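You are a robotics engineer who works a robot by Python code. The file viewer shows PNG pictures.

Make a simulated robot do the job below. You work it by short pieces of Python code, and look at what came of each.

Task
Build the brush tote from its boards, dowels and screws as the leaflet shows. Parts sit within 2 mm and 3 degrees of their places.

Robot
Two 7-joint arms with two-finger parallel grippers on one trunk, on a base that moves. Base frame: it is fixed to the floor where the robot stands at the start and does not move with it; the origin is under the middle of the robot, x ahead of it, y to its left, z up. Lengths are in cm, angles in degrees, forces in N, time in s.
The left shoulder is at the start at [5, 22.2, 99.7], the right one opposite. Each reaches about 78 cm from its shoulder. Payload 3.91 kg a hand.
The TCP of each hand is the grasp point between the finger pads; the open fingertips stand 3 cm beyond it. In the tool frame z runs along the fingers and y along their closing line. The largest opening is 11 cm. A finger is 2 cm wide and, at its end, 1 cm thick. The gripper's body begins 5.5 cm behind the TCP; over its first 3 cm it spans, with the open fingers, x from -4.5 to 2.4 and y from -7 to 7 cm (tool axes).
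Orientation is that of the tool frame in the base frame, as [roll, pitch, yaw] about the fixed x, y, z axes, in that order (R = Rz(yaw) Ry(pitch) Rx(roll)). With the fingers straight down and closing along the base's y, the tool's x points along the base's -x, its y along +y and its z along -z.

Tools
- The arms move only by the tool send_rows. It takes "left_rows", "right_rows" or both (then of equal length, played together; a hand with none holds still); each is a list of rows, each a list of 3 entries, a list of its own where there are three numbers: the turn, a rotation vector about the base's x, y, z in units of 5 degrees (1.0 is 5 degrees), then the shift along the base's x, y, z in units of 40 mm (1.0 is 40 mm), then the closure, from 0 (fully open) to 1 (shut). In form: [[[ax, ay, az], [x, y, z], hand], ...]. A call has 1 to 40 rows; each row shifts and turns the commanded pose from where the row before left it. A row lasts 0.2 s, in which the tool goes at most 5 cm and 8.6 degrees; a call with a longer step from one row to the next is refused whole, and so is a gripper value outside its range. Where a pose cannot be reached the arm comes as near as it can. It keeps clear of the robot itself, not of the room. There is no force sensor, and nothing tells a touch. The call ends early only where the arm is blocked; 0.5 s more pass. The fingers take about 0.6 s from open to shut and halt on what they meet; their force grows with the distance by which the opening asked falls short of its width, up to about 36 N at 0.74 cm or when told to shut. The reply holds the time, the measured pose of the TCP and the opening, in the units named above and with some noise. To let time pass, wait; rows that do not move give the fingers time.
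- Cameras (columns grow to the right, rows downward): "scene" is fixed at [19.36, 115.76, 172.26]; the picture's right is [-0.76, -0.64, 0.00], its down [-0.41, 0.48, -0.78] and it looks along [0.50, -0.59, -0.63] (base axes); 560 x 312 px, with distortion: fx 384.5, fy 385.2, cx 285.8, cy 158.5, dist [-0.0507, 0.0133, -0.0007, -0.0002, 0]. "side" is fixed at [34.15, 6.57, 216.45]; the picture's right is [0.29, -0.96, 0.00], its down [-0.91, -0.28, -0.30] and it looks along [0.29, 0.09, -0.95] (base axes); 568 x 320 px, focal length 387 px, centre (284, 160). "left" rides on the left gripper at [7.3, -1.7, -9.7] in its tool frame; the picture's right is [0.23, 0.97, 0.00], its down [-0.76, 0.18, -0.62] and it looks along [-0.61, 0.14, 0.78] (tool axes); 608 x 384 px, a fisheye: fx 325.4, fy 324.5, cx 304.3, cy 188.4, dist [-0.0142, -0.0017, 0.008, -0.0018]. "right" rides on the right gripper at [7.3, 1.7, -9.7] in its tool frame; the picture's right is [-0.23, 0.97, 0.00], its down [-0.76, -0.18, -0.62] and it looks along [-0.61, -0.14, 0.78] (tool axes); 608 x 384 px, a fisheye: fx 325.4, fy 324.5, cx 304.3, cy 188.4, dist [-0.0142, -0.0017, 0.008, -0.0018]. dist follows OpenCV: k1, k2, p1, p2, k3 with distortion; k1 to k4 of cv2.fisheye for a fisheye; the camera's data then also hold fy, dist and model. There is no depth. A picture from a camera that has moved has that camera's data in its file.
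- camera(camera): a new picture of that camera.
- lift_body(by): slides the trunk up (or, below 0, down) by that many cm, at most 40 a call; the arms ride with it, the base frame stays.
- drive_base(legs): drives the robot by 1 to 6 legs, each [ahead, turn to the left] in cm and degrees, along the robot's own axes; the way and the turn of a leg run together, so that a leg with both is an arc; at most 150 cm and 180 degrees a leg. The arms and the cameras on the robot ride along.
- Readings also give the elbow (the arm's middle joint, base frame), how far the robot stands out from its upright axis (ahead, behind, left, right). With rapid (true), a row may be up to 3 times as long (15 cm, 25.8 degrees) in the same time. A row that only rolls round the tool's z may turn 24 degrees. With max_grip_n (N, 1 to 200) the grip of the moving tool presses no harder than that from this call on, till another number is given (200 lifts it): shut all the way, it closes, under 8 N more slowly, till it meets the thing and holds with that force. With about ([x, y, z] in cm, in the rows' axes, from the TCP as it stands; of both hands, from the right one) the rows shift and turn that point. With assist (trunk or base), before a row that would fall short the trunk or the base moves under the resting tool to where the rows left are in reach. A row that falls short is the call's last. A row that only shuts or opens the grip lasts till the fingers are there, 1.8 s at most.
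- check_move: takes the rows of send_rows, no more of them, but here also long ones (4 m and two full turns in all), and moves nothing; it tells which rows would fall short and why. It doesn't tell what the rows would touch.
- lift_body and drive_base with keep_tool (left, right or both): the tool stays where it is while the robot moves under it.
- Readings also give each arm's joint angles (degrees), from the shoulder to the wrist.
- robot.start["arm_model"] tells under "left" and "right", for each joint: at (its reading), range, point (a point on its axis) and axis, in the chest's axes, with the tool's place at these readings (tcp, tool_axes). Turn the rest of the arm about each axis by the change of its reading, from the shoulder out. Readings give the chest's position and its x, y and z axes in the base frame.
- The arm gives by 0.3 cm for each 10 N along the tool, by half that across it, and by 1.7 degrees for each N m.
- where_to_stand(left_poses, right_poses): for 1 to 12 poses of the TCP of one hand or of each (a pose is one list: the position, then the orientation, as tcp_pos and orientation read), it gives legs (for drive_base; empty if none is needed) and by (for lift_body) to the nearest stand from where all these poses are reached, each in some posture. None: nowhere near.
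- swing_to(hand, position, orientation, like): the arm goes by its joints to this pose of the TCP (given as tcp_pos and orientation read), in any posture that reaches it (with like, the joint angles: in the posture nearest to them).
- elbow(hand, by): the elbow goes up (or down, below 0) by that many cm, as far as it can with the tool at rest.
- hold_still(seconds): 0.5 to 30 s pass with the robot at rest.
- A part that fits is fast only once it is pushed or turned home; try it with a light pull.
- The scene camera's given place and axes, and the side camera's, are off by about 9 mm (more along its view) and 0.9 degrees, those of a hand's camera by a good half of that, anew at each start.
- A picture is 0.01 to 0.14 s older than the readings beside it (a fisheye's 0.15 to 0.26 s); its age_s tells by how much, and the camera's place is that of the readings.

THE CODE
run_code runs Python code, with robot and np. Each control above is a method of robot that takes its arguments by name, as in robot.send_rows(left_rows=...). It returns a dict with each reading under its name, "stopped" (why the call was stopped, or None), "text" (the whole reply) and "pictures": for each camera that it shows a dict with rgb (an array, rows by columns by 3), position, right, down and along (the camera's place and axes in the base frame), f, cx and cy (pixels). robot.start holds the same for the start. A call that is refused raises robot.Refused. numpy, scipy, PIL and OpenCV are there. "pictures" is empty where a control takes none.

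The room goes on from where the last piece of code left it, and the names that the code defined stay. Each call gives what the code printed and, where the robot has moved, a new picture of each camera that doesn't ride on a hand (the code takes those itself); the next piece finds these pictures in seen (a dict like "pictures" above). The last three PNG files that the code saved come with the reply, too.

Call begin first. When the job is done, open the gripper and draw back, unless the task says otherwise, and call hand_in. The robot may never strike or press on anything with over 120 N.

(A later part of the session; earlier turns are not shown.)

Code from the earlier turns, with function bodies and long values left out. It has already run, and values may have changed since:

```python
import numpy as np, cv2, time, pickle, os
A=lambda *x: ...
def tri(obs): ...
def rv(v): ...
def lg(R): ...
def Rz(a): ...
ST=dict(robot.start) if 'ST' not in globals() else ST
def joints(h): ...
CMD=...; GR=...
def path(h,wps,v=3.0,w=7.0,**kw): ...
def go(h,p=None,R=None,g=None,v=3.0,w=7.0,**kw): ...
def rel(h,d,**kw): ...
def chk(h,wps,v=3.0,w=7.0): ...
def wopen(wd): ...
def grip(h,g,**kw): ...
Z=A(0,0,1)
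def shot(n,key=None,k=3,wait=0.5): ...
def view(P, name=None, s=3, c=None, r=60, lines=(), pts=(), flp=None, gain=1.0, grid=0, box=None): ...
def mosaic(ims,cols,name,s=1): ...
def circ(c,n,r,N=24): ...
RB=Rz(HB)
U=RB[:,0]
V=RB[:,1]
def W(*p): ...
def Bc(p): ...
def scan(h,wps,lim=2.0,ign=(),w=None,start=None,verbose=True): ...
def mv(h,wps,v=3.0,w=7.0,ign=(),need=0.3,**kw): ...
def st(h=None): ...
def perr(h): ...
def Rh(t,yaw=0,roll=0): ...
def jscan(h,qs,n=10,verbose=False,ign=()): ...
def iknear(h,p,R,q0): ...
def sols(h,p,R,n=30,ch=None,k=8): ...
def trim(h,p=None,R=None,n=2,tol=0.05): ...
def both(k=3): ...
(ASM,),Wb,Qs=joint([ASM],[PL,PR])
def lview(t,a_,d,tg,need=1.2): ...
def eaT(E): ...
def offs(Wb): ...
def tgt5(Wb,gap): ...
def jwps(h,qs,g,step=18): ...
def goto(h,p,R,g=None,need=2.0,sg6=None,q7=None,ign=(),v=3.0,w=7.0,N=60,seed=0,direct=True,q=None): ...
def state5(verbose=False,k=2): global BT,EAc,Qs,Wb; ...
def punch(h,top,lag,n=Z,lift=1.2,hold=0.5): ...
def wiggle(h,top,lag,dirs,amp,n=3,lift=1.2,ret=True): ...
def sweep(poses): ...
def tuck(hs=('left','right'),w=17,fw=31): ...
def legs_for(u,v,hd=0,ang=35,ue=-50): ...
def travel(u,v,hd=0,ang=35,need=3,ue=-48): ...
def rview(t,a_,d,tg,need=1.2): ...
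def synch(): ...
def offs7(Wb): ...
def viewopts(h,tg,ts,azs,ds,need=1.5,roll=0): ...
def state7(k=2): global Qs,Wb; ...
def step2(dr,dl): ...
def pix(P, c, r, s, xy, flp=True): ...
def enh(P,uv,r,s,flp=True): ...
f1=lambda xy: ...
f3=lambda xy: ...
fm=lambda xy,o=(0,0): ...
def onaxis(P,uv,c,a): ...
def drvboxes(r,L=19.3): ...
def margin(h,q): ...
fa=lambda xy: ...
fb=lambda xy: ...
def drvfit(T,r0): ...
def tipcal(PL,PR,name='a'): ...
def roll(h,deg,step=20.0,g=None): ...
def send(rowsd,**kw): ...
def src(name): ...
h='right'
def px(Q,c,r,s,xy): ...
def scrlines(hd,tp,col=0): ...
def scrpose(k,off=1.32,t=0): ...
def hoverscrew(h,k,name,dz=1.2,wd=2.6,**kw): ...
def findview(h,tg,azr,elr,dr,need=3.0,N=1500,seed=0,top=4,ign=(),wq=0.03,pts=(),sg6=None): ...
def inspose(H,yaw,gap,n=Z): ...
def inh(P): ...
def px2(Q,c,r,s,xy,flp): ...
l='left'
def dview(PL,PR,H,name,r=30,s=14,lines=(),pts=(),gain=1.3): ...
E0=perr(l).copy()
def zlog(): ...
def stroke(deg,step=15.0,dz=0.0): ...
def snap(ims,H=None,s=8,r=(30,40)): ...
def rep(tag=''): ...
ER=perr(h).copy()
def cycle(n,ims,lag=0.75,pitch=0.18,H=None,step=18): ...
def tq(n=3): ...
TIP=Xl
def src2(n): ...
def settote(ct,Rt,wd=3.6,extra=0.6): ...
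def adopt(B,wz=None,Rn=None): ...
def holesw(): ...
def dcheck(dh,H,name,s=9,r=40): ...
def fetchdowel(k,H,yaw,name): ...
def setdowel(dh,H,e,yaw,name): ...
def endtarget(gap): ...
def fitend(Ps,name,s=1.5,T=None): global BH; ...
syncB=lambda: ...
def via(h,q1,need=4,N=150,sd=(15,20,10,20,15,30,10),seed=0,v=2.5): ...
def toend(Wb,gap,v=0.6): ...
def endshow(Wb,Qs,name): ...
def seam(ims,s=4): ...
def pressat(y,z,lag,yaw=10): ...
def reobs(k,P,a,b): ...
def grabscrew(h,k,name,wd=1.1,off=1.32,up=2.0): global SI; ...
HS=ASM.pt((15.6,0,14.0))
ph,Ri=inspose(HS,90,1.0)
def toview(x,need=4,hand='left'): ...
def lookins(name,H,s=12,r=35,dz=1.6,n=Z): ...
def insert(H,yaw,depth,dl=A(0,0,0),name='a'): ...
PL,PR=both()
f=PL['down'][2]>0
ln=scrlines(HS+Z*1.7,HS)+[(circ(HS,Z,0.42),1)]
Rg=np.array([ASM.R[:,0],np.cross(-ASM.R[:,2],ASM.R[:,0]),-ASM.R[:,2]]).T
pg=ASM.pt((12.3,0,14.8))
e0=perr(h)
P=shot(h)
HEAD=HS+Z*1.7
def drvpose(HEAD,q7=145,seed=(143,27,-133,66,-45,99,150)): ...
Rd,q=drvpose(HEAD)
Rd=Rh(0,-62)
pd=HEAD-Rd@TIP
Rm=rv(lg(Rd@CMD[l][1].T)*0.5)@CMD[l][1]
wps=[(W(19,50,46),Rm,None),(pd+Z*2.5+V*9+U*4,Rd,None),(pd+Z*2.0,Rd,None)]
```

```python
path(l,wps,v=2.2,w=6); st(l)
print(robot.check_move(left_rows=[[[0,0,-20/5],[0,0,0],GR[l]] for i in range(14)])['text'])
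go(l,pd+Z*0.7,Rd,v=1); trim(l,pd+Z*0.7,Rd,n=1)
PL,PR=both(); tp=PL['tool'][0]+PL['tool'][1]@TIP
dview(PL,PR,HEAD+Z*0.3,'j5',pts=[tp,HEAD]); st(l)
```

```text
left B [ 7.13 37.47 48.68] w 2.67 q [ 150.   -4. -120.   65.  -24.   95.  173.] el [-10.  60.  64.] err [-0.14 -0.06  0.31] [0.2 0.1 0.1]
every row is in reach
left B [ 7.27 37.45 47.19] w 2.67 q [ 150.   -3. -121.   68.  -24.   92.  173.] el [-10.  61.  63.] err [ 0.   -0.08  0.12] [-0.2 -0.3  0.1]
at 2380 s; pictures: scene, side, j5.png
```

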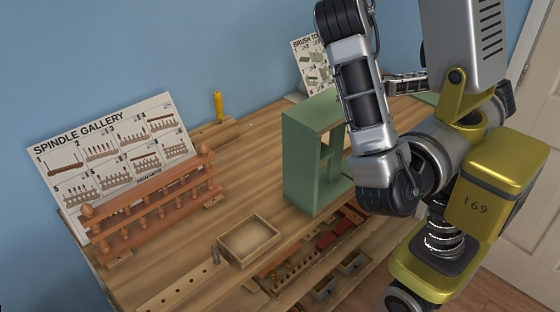

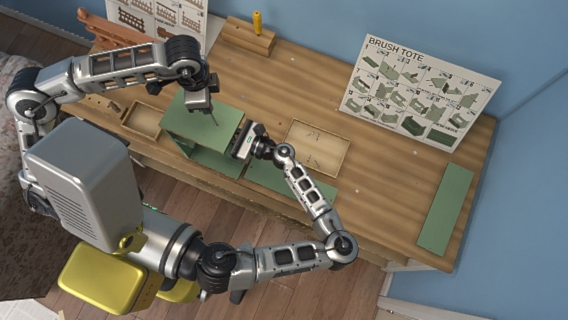

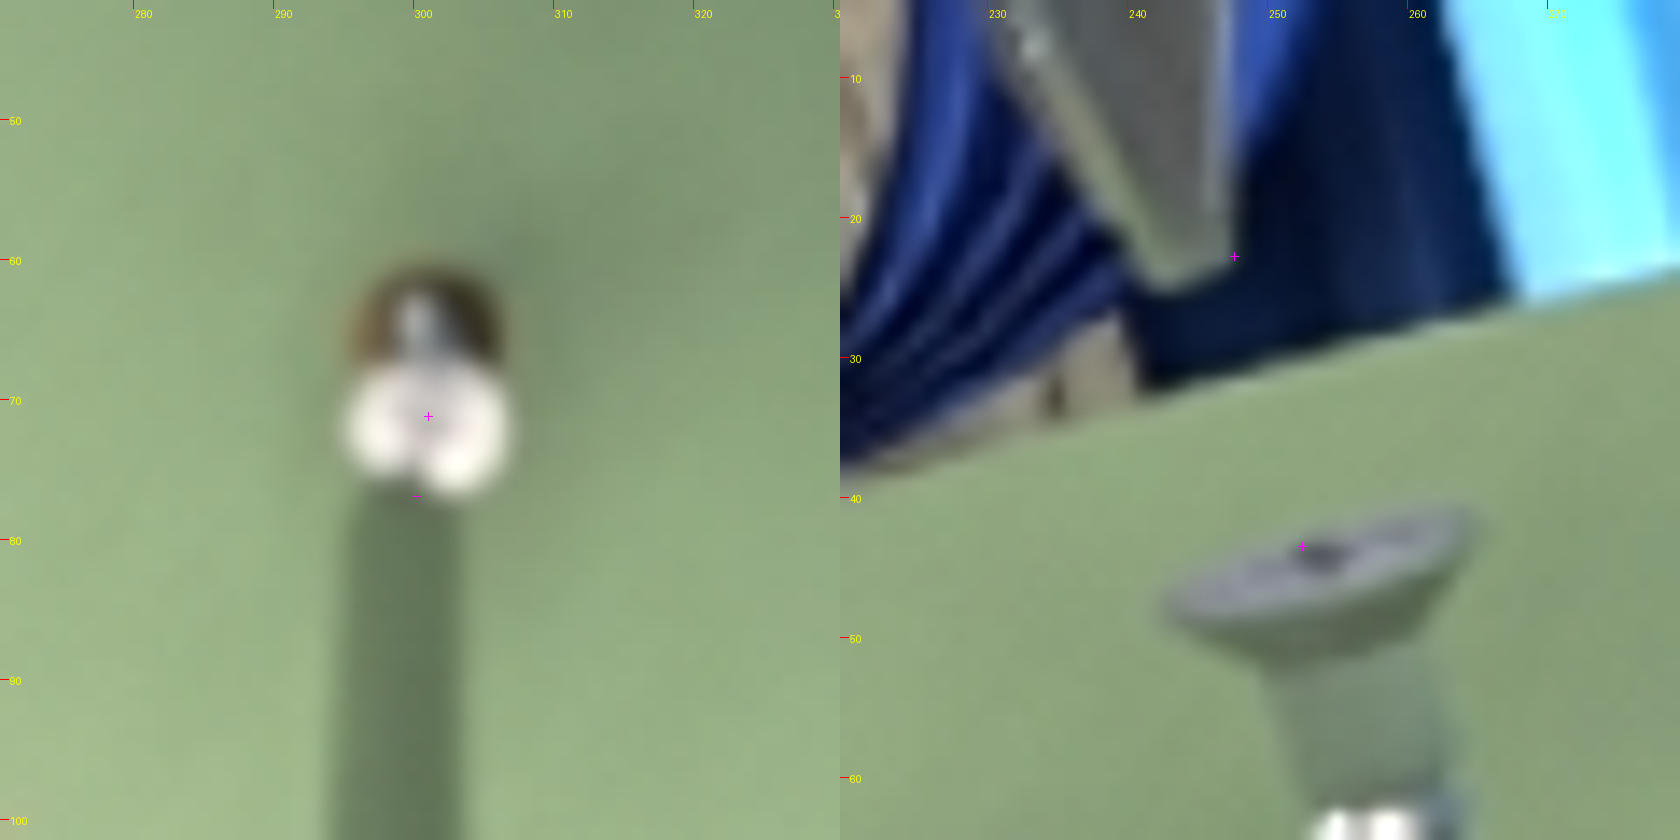

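```python
def bitalign(PL,PR,hl,hr,tl,tr,gap=0.25,rollby=0):
    global HEAD
    Xh,e=tri([(PL,A(hl)),(PR,A(hr))]); Xt,e2=tri([(PL,A(tl)),(PR,A(tr))]); print('head',Bc(Xh),e,'tip',Bc(Xt),e2,'move',(Xh-Xt)@RB)
    HEAD=Xh; p,R=CMD[l]; R2=R@Rz(rollby); go(l,p+(Xh-Xt)+Z*gap+(R-R2)@TIP,R2,v=0.5)
bitalign(PL,PR,(301.1,72.0),(253.6,44.8),(299.5,75.8),(244.4,24.4),rollby=25)
PL,PR=both(); dview(PL,PR,HEAD+Z*0.2,'j6'); print(joints(l).round(0))
```

```text
head [ 7.45 37.39 32.88] [0.1, 0.22] tip [ 7.38 37.29 33.65] [0.16, 0.37] move [ 0.07  0.09 -0.77]
[ 146.   -2. -116.   69.  -29.   92.  151.]
at 2382 s; pictures: scene, side, j6.png
```

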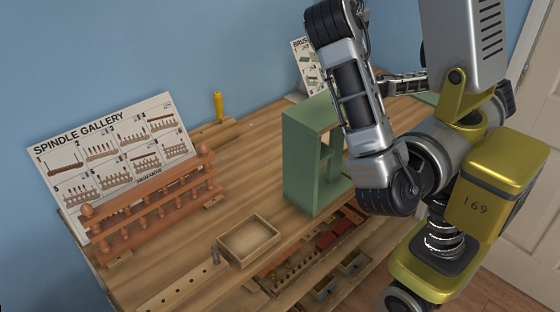

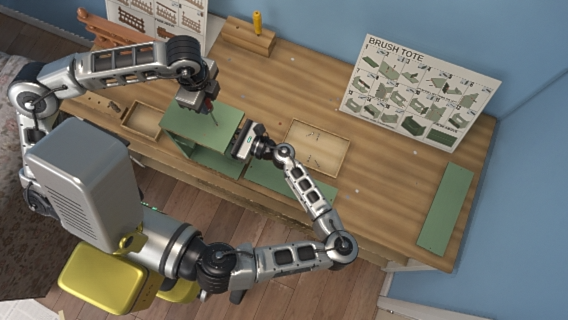

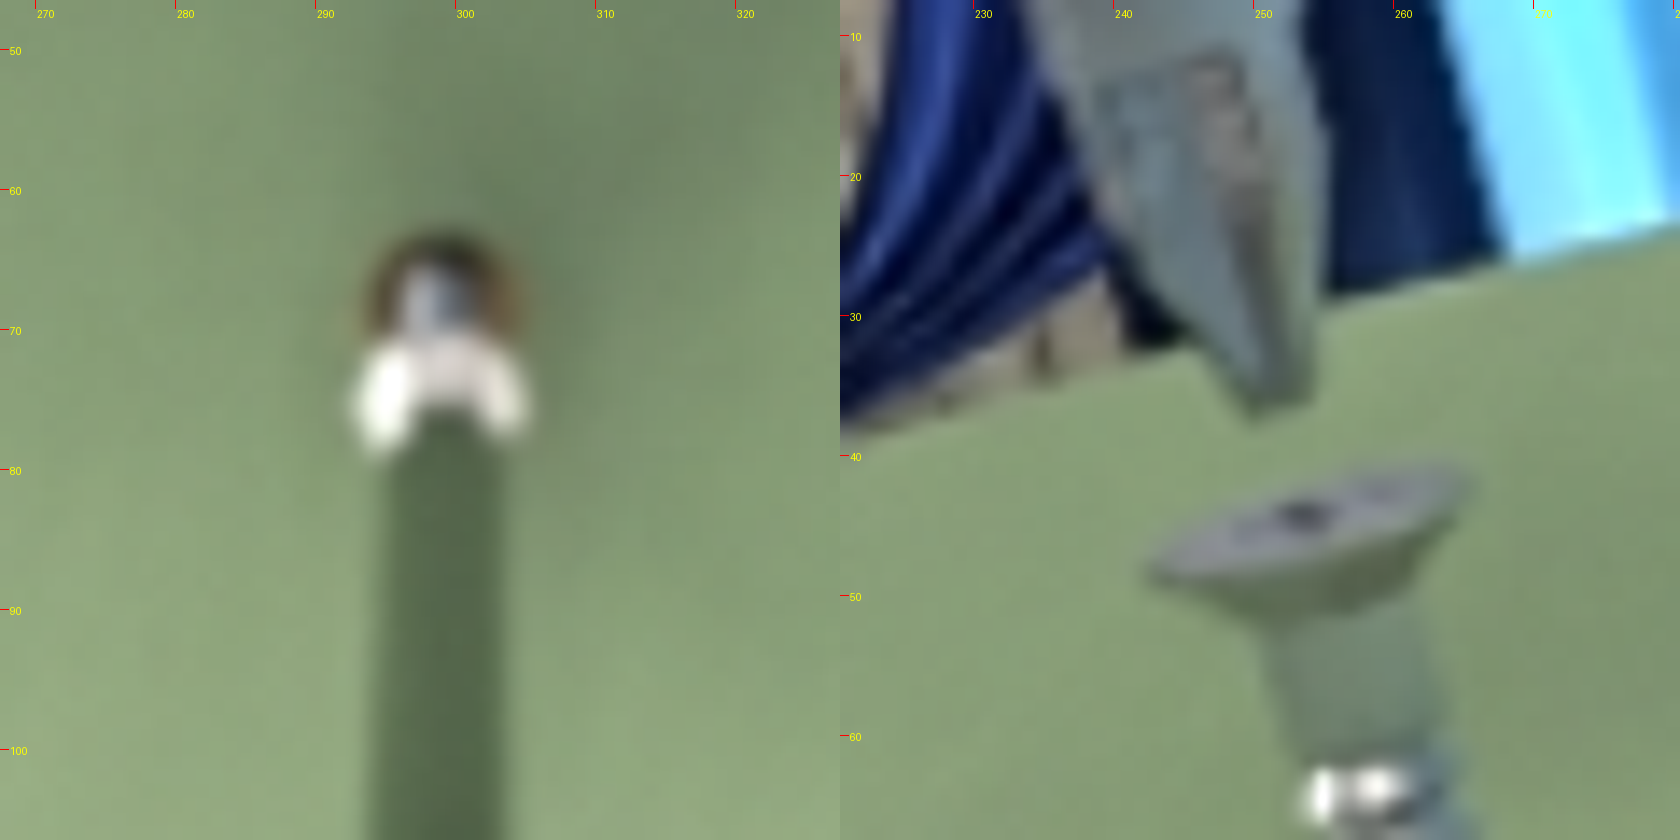

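```python
def engage(name):
    global E0,ER
    E0=perr(l).copy(); ER=perr(h).copy(); ims=[]
    for i in range(7):
        rel(l,-Z*0.18,v=0.5); e,t=zlog()
        if e[2]>0.3: break
    print('contact',e,t); snap(ims,HEAD-Z*0.2,s=8,r=30)
    for i in range(6):
        roll(l,16,step=8); e,t=zlog(); print(i,e,t)
        if i in(2,5): snap(ims,HEAD-Z*0.2,s=8,r=30)
    rel(l,-Z*0.4,v=0.5); snap(ims,HEAD-Z*0.2,s=8,r=30); rep('pressed'); mosaic(ims,4,name)
engage('j7')
```

```text
contact [-0.08 -0.01  0.42] [ 7.48 37.46 32.81]
0 [-0.04 -0.07  0.3 ] [ 7.54 37.43 32.65]
1 [-0.07 -0.05  0.3 ] [ 7.47 37.42 32.64]
2 [-0.04 -0.09  0.29] [ 7.42 37.41 32.67]
3 [-0.06 -0.18  0.23] [ 7.3  37.27 32.61]
4 [-0.04 -0.14  0.22] [ 7.36 37.34 32.58]
5 [ 0.16 -0.06  0.21] [ 7.41 37.39 32.6 ]
pressed lag [ 0.15 -0.07  0.61] tip [ 7.4  37.34 32.61] q7 66 ang err [ 0.54 -0.07 -0.09] R [-0.16 -0.02 -0.08] 2.67
at 2390 s; pictures: scene, side, j7.png
```

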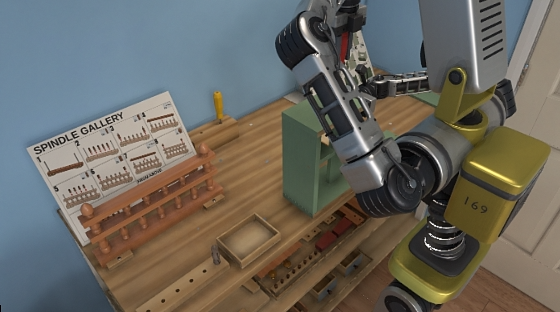

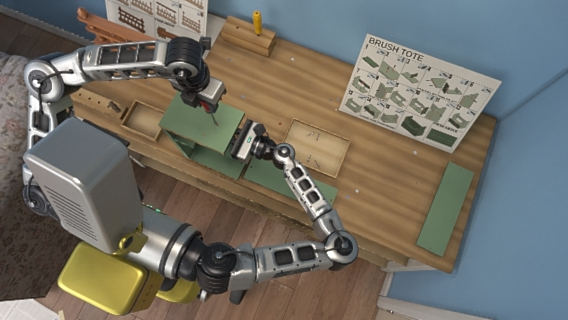

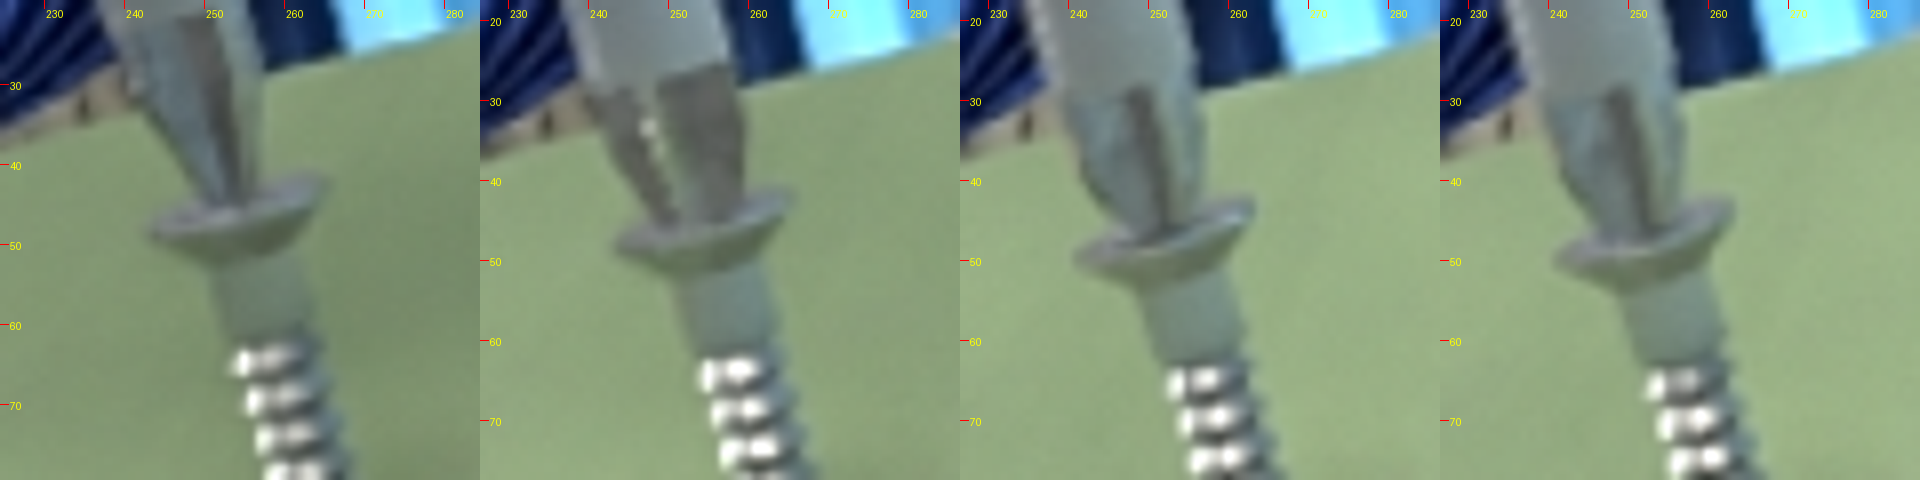

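```python
ims=[]; cycle(7,ims,lag=0.75,H=HEAD-Z*0.9); mosaic([ims[i] for i in(0,2,4,6)],4,'j8'); print(joints(l).round(0))
```

```text
0 +208 lag [-0.14 -0.07  0.69] tip [ 7.54 37.45 32.44] q7 -137 ang err [ 0.32  0.3  -0.11] R [-0.17 -0.02 -0.08] 2.67
1 +267 lag [-0.15  0.    0.67] tip [ 7.47 37.47 32.35] q7 -121 ang err [ 0.58  0.51 -0.27] R [-0.17 -0.01 -0.08] 2.67
2 +267 lag [-0.25 -0.14  0.68] tip [ 7.39 37.38 32.21] q7 -122 ang err [ 0.6   0.35 -0.5 ] R [-0.17 -0.01 -0.08] 2.67
3 +267 lag [-0.16 -0.11  0.83] tip [ 7.48 37.5  32.1 ] q7 -121 ang err [ 0.51  0.32 -0.49] R [-0.18 -0.01 -0.08] 2.67
4 +267 lag [-0.05 -0.02  0.71] tip [ 7.56 37.49 31.97] q7 -122 ang err [ 0.6   0.51 -0.21] R [-0.18 -0.01 -0.08] 2.67
5 +266 lag [-0.06 -0.11  0.69] tip [ 7.49 37.49 31.74] q7 -121 ang err [ 0.52  0.3  -0.4 ] R [-0.18 -0.01 -0.08] 2.67
6 +267 lag [-0.13 -0.01  0.8 ] tip [ 7.55 37.47 31.7 ] q7 -121 ang err [ 0.74  0.49 -0.72] R [-0.18 -0.01 -0.08] 2.67
[ 150.   -3. -122.   73.  -24.   87.  124.]
at 2439 s; pictures: scene, side, j8.png
```

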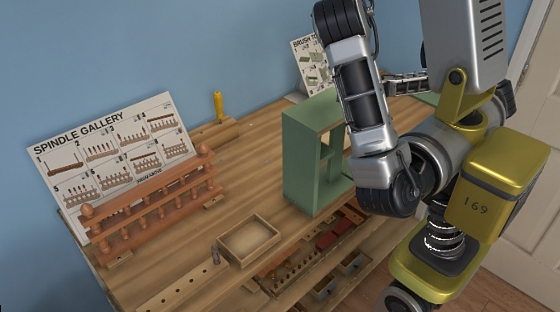

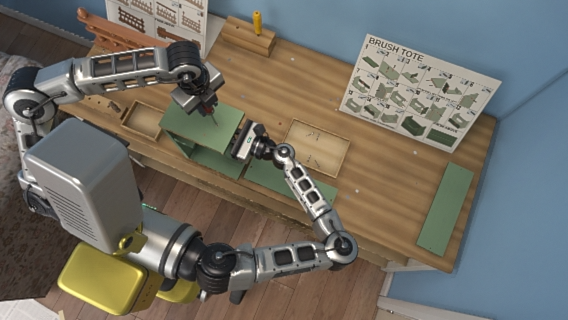

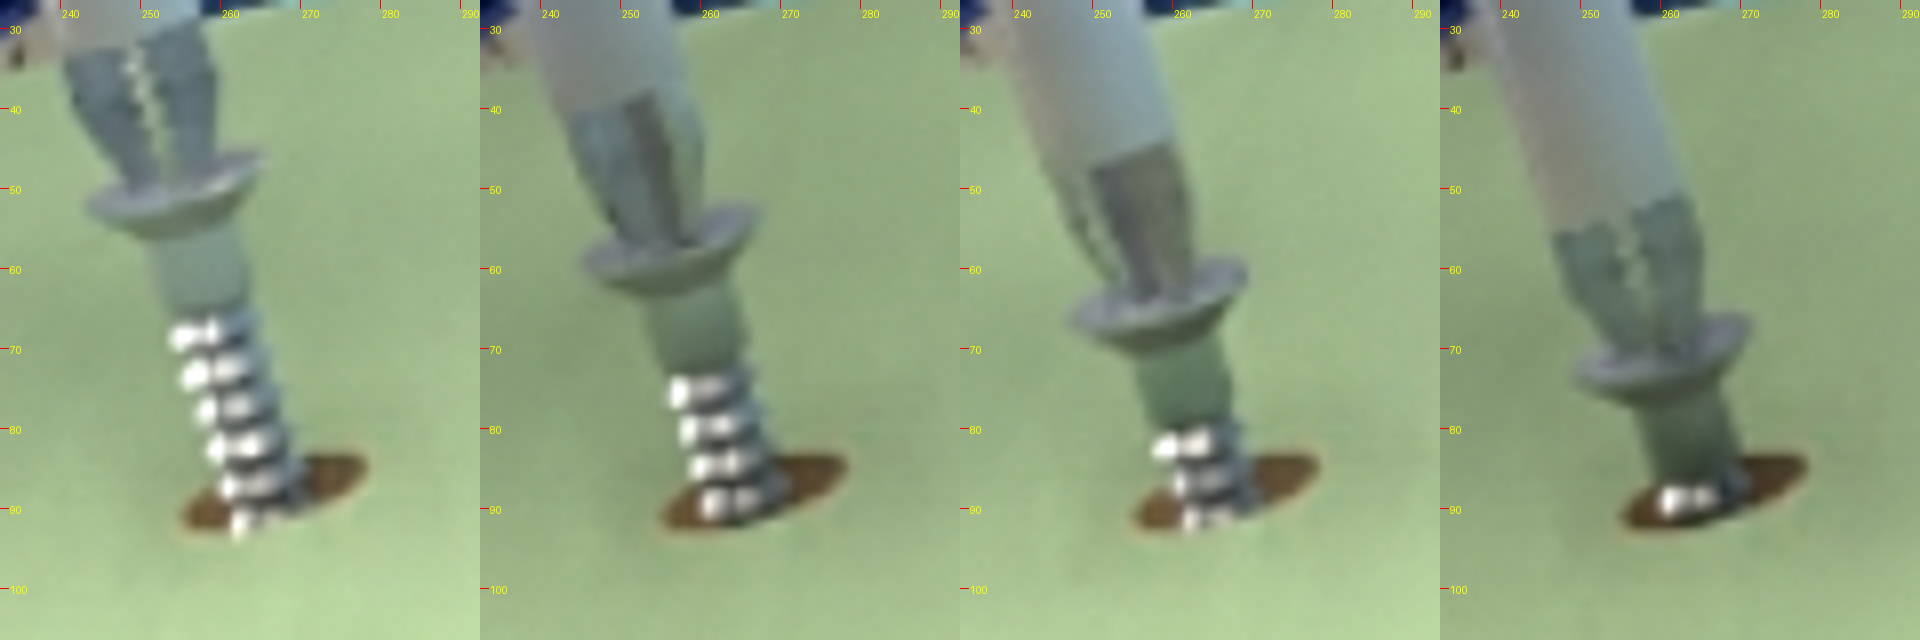

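```python
ims=[]; cycle(4,ims,lag=1.1,H=HEAD-Z*1.3); mosaic(ims,4,'j9'); print(joints(l).round(0))
```

```text
0 +266 lag [-0.05  0.07  1.26] tip [ 7.55 37.48 31.63] q7 -121 ang err [ 0.71  0.33 -0.68] R [-0.19 -0.01 -0.08] 2.67
1 +267 lag [-0.17 -0.06  1.13] tip [ 7.41 37.41 31.51] q7 -121 ang err [ 0.85  0.28 -0.79] R [-0.19 -0.01 -0.08] 2.67
2 +266 lag [-0.23 -0.07  1.18] tip [ 7.41 37.39 31.42] q7 -121 ang err [ 0.77  0.44 -0.62] R [-0.19 -0.01 -0.08] 2.67
3 +267 lag [-0.19  0.08  1.09] tip [ 7.47 37.56 31.2 ] q7 -122 ang err [ 0.75  0.51 -0.82] R [-0.2  -0.01 -0.08] 2.67
[ 149.   -2. -122.   73.  -25.   87.  124.]
at 2468 s; pictures: scene, side, j9.png
```

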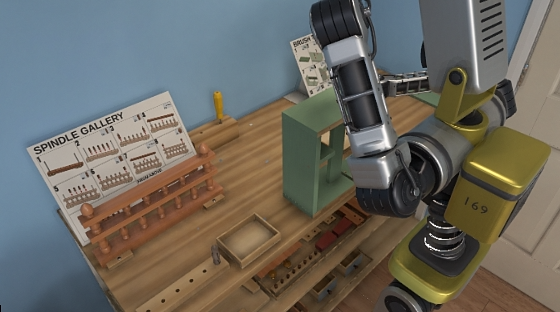

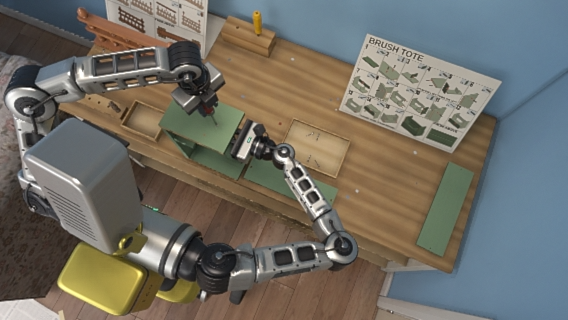

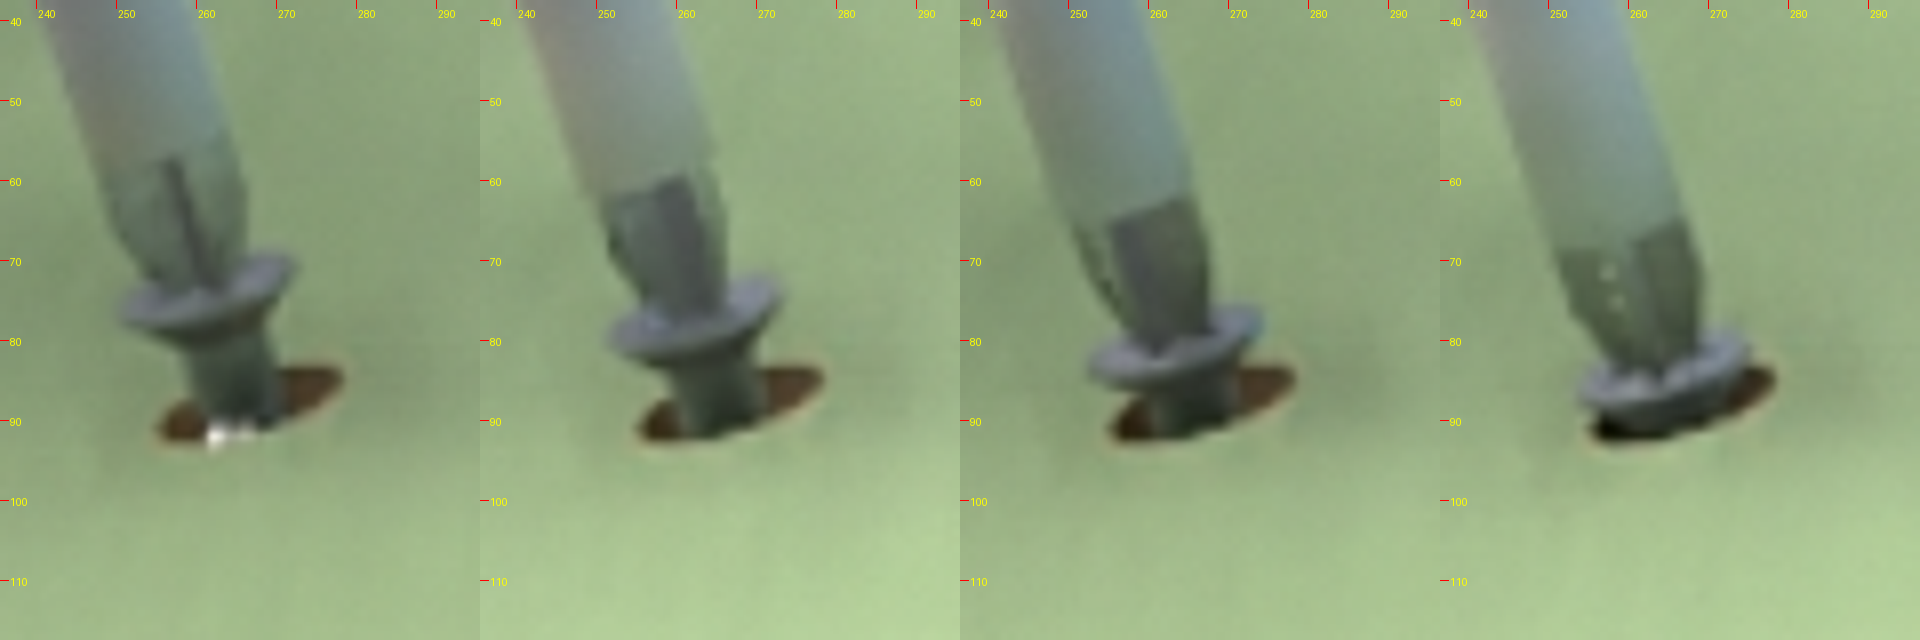

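```python
def finish(first,name,Hv,nmax=16,rise=0.33,step=15):
    ims=[]; run=[]
    if first>0: stroke(first,15,first/360*0.18); run.append(tq()); print('running',run); snap(ims,Hv,s=12,r=20); stroke(-(145-joints(l)[6]),22)
    e,t=zlog(); dz=np.clip(1.2-e[2],-0.3,0.3)
    if abs(dz)>0.08: rel(l,-Z*dz,v=0.5)
    log=[]
    for i in range(nmax):
        stroke(step,7.5,step/360*0.18); t=tq(4); log.append(round(t,2))
        if i>=1 and t>np.median(run+log[:-1])+rise: print('rise'); break
        if i>=2 and t<np.median(run+log[:-1])-0.5: print('drop'); break
        if i==6: snap(ims,Hv,s=12,r=20)
    print(log); rep(); snap(ims,Hv,s=12,r=20); mosaic(ims,3,name); return log
log=finish(230,'k1',HS+Z*0.2)
```

```text
running [0.6997911919207729]
rise
[0.89, 0.88, 1.26]
 lag [-0.11  0.04  1.26] tip [ 7.35 37.4  31.1 ] q7 86 ang err [ 0.76  0.31 -1.26] R [-0.21 -0.01 -0.07] 2.67
at 2478 s; pictures: scene, side, k1.png
```

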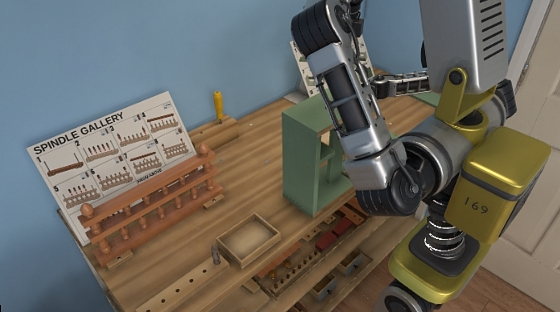

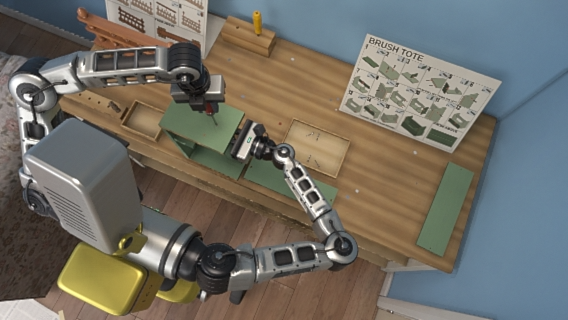

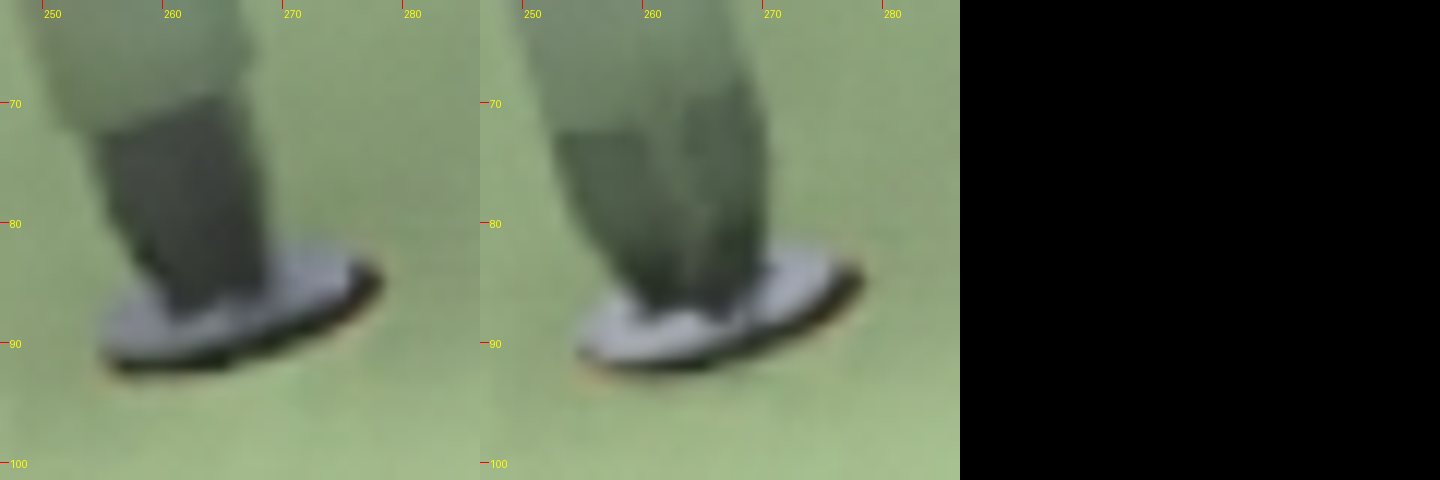

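```python
def fine(n,name,Hv,thr=1.58,step=15):
    ims=[]; log=[]
    for i in range(n):
        stroke(step,7.5,step/360*0.18); t=tq(4); log.append(round(t,2)); stop=t>thr or t<0.45
        if i%2 or stop: snap(ims,Hv,s=12,r=20)
        if stop: break
    print(log); rep(); mosaic(ims[-4:],4,name); return log
log=fine(8,'k2',HS+Z*0.2)
```

```text
[1.09, 0.86, 0.99, 1.11, 1.08, 1.21, 1.12, 0.89]
 lag [-0.18 -0.07  1.4 ] tip [ 7.28 37.44 31.09] q7 -22 ang err [ 0.75  0.68 -0.79] R [-0.21 -0.01 -0.07] 2.67
at 2487 s; pictures: scene, side, k2.png
```

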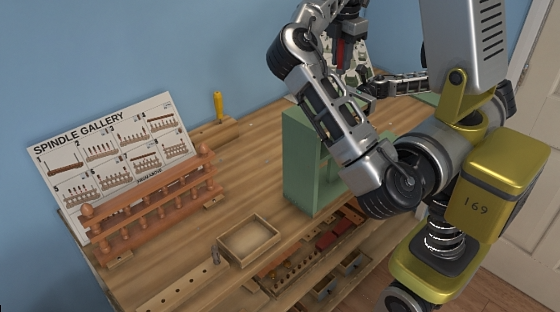

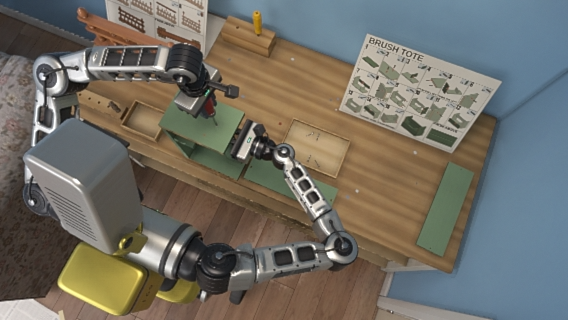

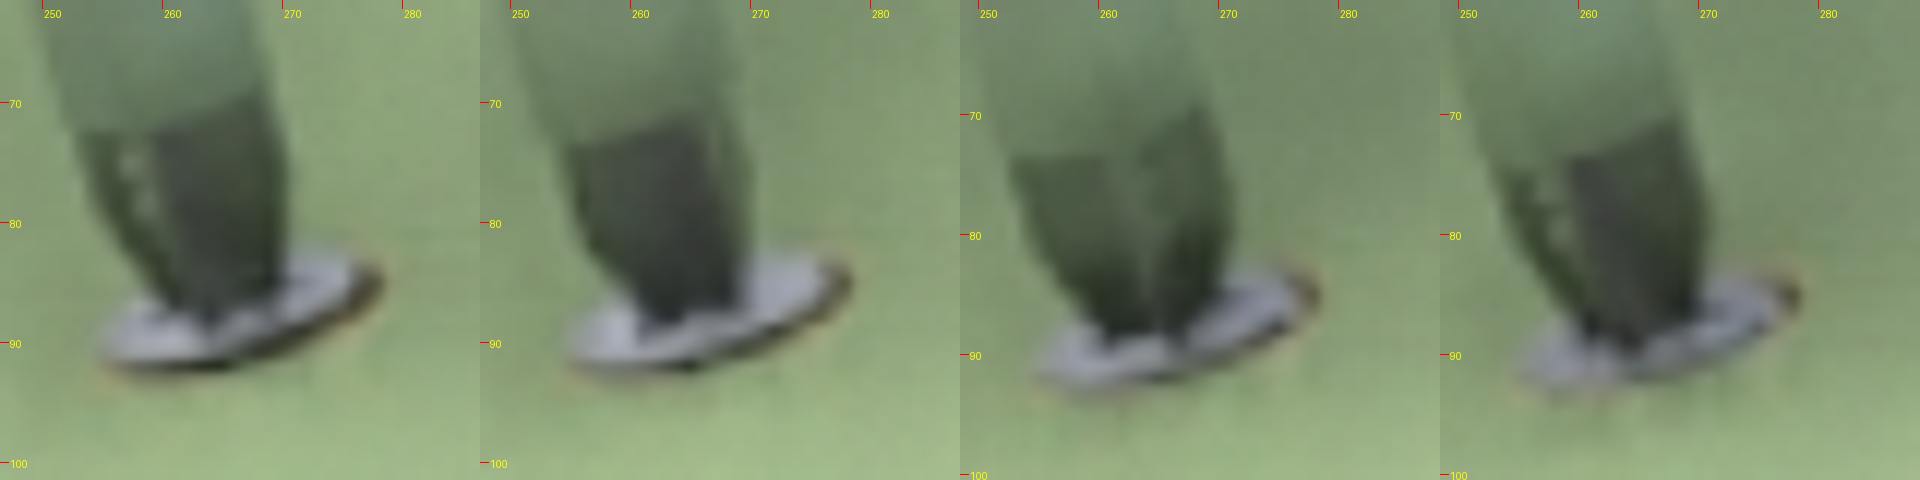

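```python
log=fine(9,'k3',HS+Z*0.2,thr=1.5,step=12)
```

```text
[0.92, 1.07, 1.16, 1.12, 1.61]
 lag [-0.17 -0.15  1.23] tip [ 7.44 37.48 30.97] q7 -80 ang err [ 0.55  0.3  -1.41] R [-0.21 -0.02 -0.07] 2.67
at 2492 s; pictures: scene, side, k3.png
```

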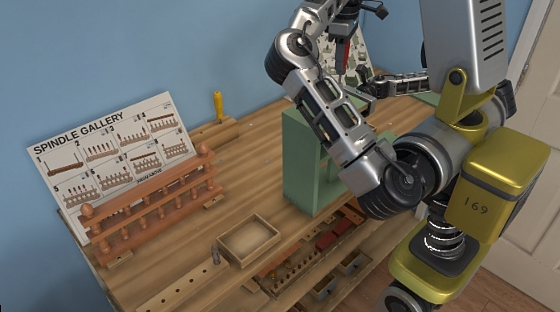

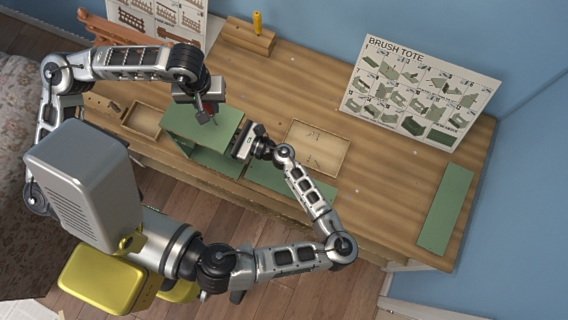

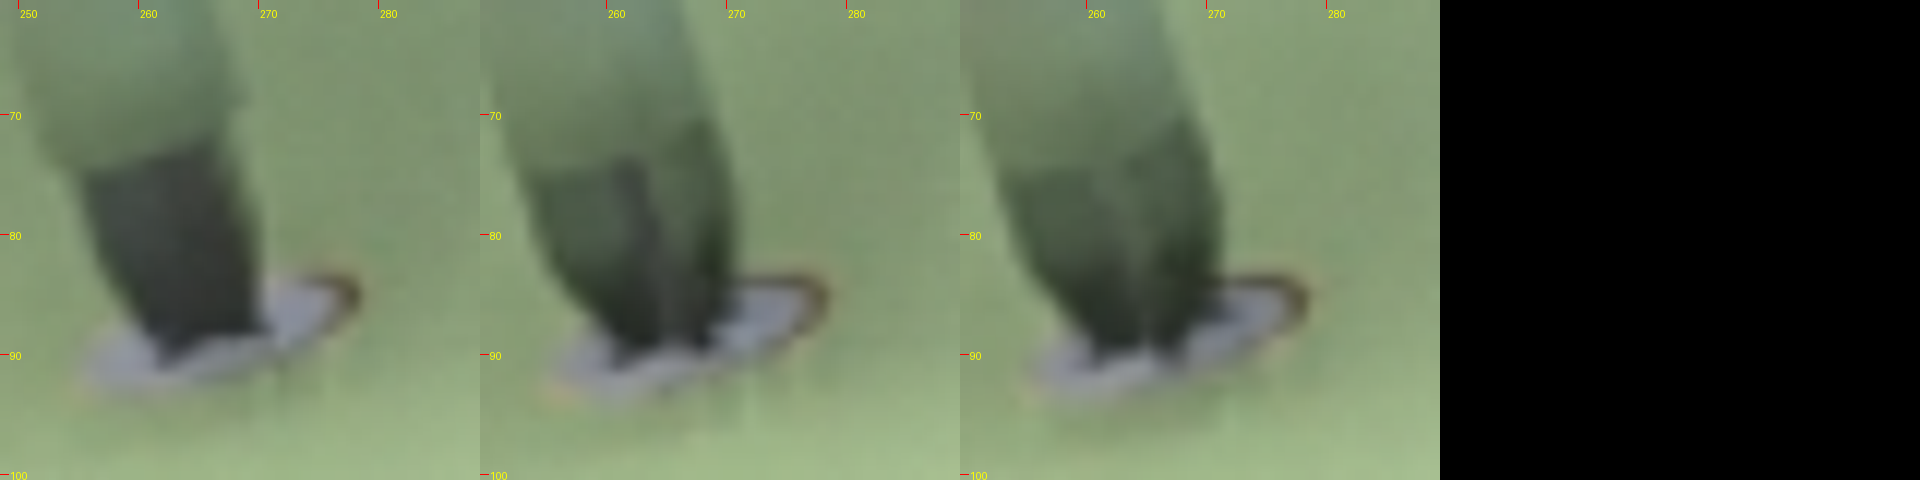

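```python
log=fine(3,'k4',HS+Z*0.2,thr=1.85,step=5)
```

```text
[1.61, 1.52, 1.73]
 lag [-0.03  0.02  1.24] tip [ 7.57 37.44 30.96] q7 -94 ang err [ 0.83  0.25 -1.73] R [-0.06 -0.09 -0.06] 2.68
at 2494 s; pictures: scene, side, k4.png
```

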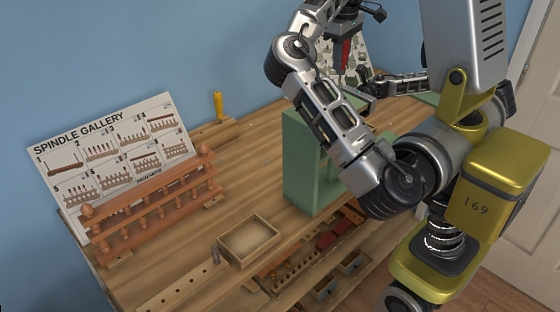

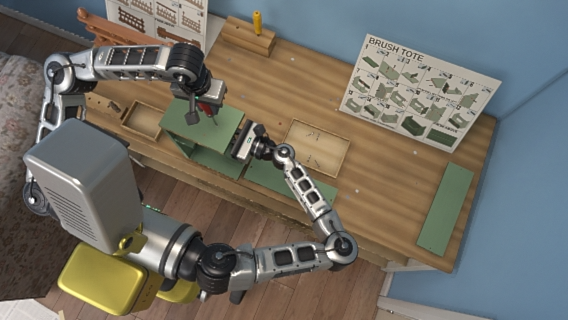

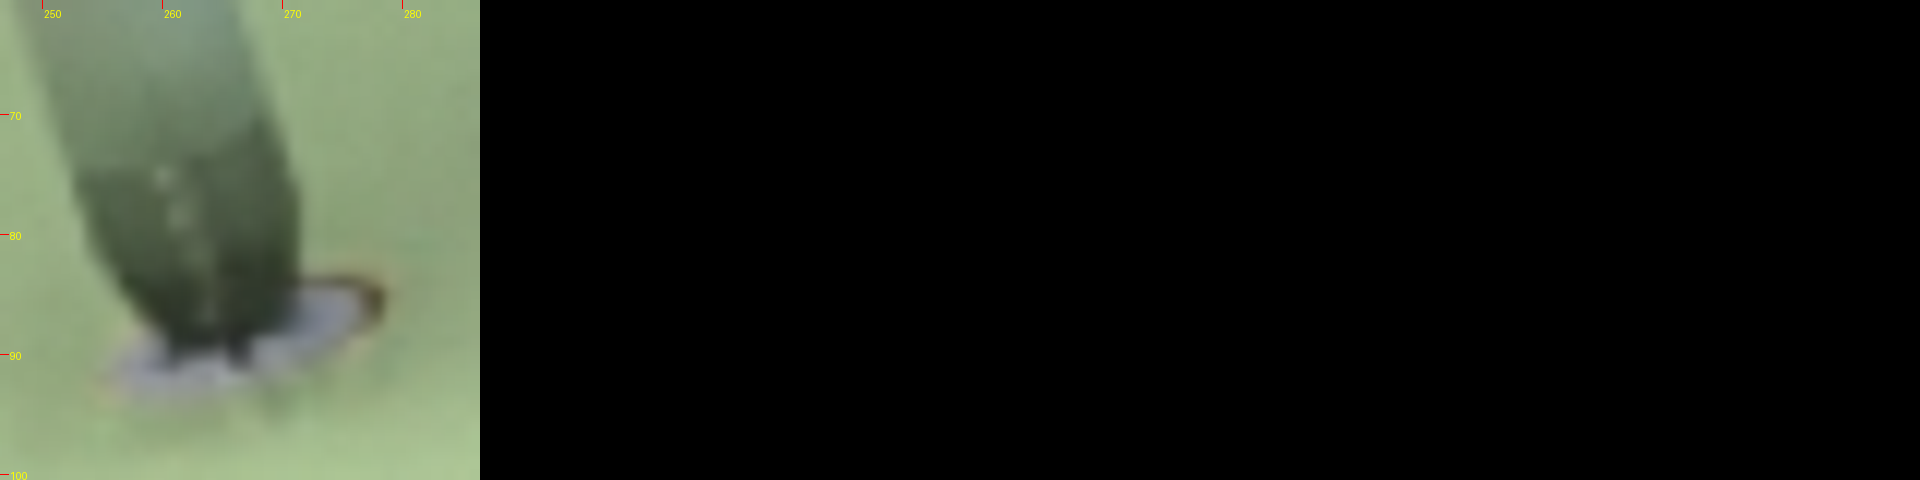

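```python
log=fine(3,'k5',HS+Z*0.2,thr=1.9,step=7)
```

```text
[1.95]
 lag [-0.14 -0.    1.23] tip [ 7.5  37.47 31.01] q7 -102 ang err [ 0.95  0.26 -1.95] R [-0.06 -0.09 -0.06] 2.68
at 2495 s; pictures: scene, side, k5.png
```

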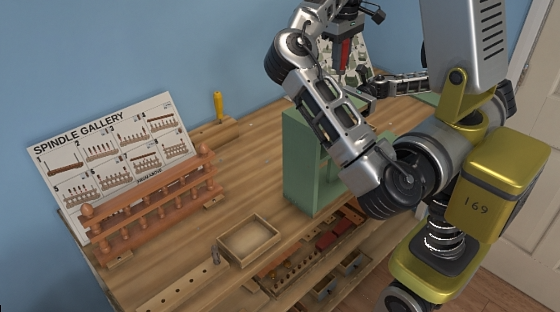

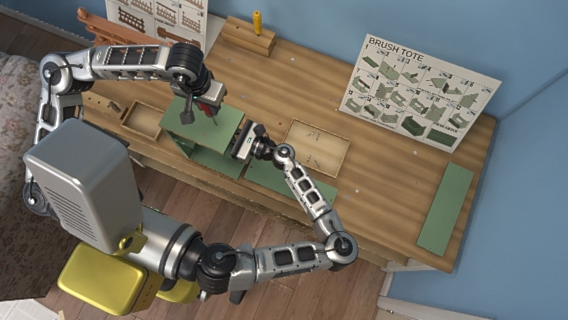

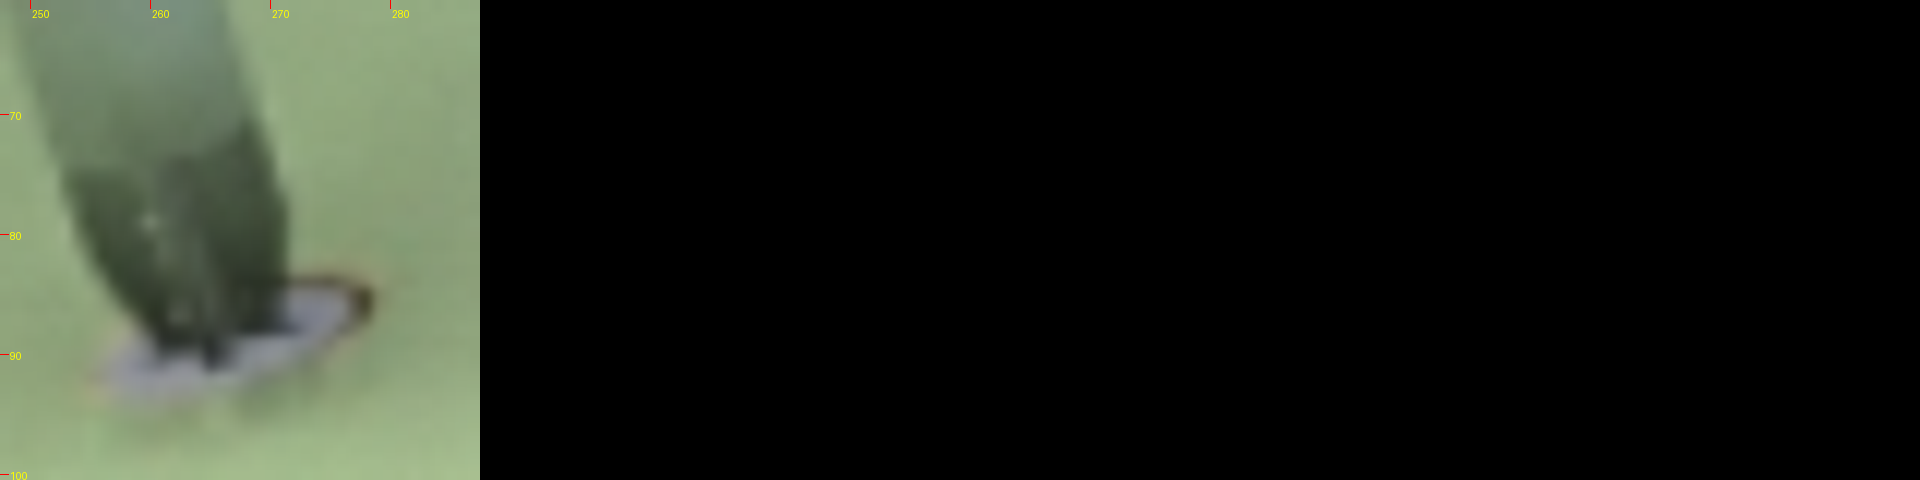

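```python
stroke(-20,10); rel(l,-Z*(-1.3),v=0.5); rel(l,Z*2.0,v=1); stroke(-(120-joints(l)[6]),22)
PL,PR=both(); dview(PL,PR,HS,'k6',r=24,s=18)
mv(l,[(CMD[l][0]+V*14+U*2,CMD[l][1],None),(W(10,76,40),Rh(12,-50),None)],need=1.5,v=2.5); st(l)
```

```text
near: held:drvS/endB 1.3@1
Traceback (most recent call last):
  File "code326", line 3, in <module>
    mv(l,[(CMD[l][0]+V*14+U*2,CMD[l][1],None),(W(10,76,40),Rh(12,-50),None)],need=1.5,v=2.5); st(l)
    ~~^^^^^^^^^^^^^^^^^^^^^^^^^^^^^^^^^^^^^^^^^^^^^^^^^^^^^^^^^^^^^^^^^^^^^^^^^^^^^^^^^^^^^^
Halt: clearance 1.3
at 2501 s; pictures: scene, side, k6.png
```

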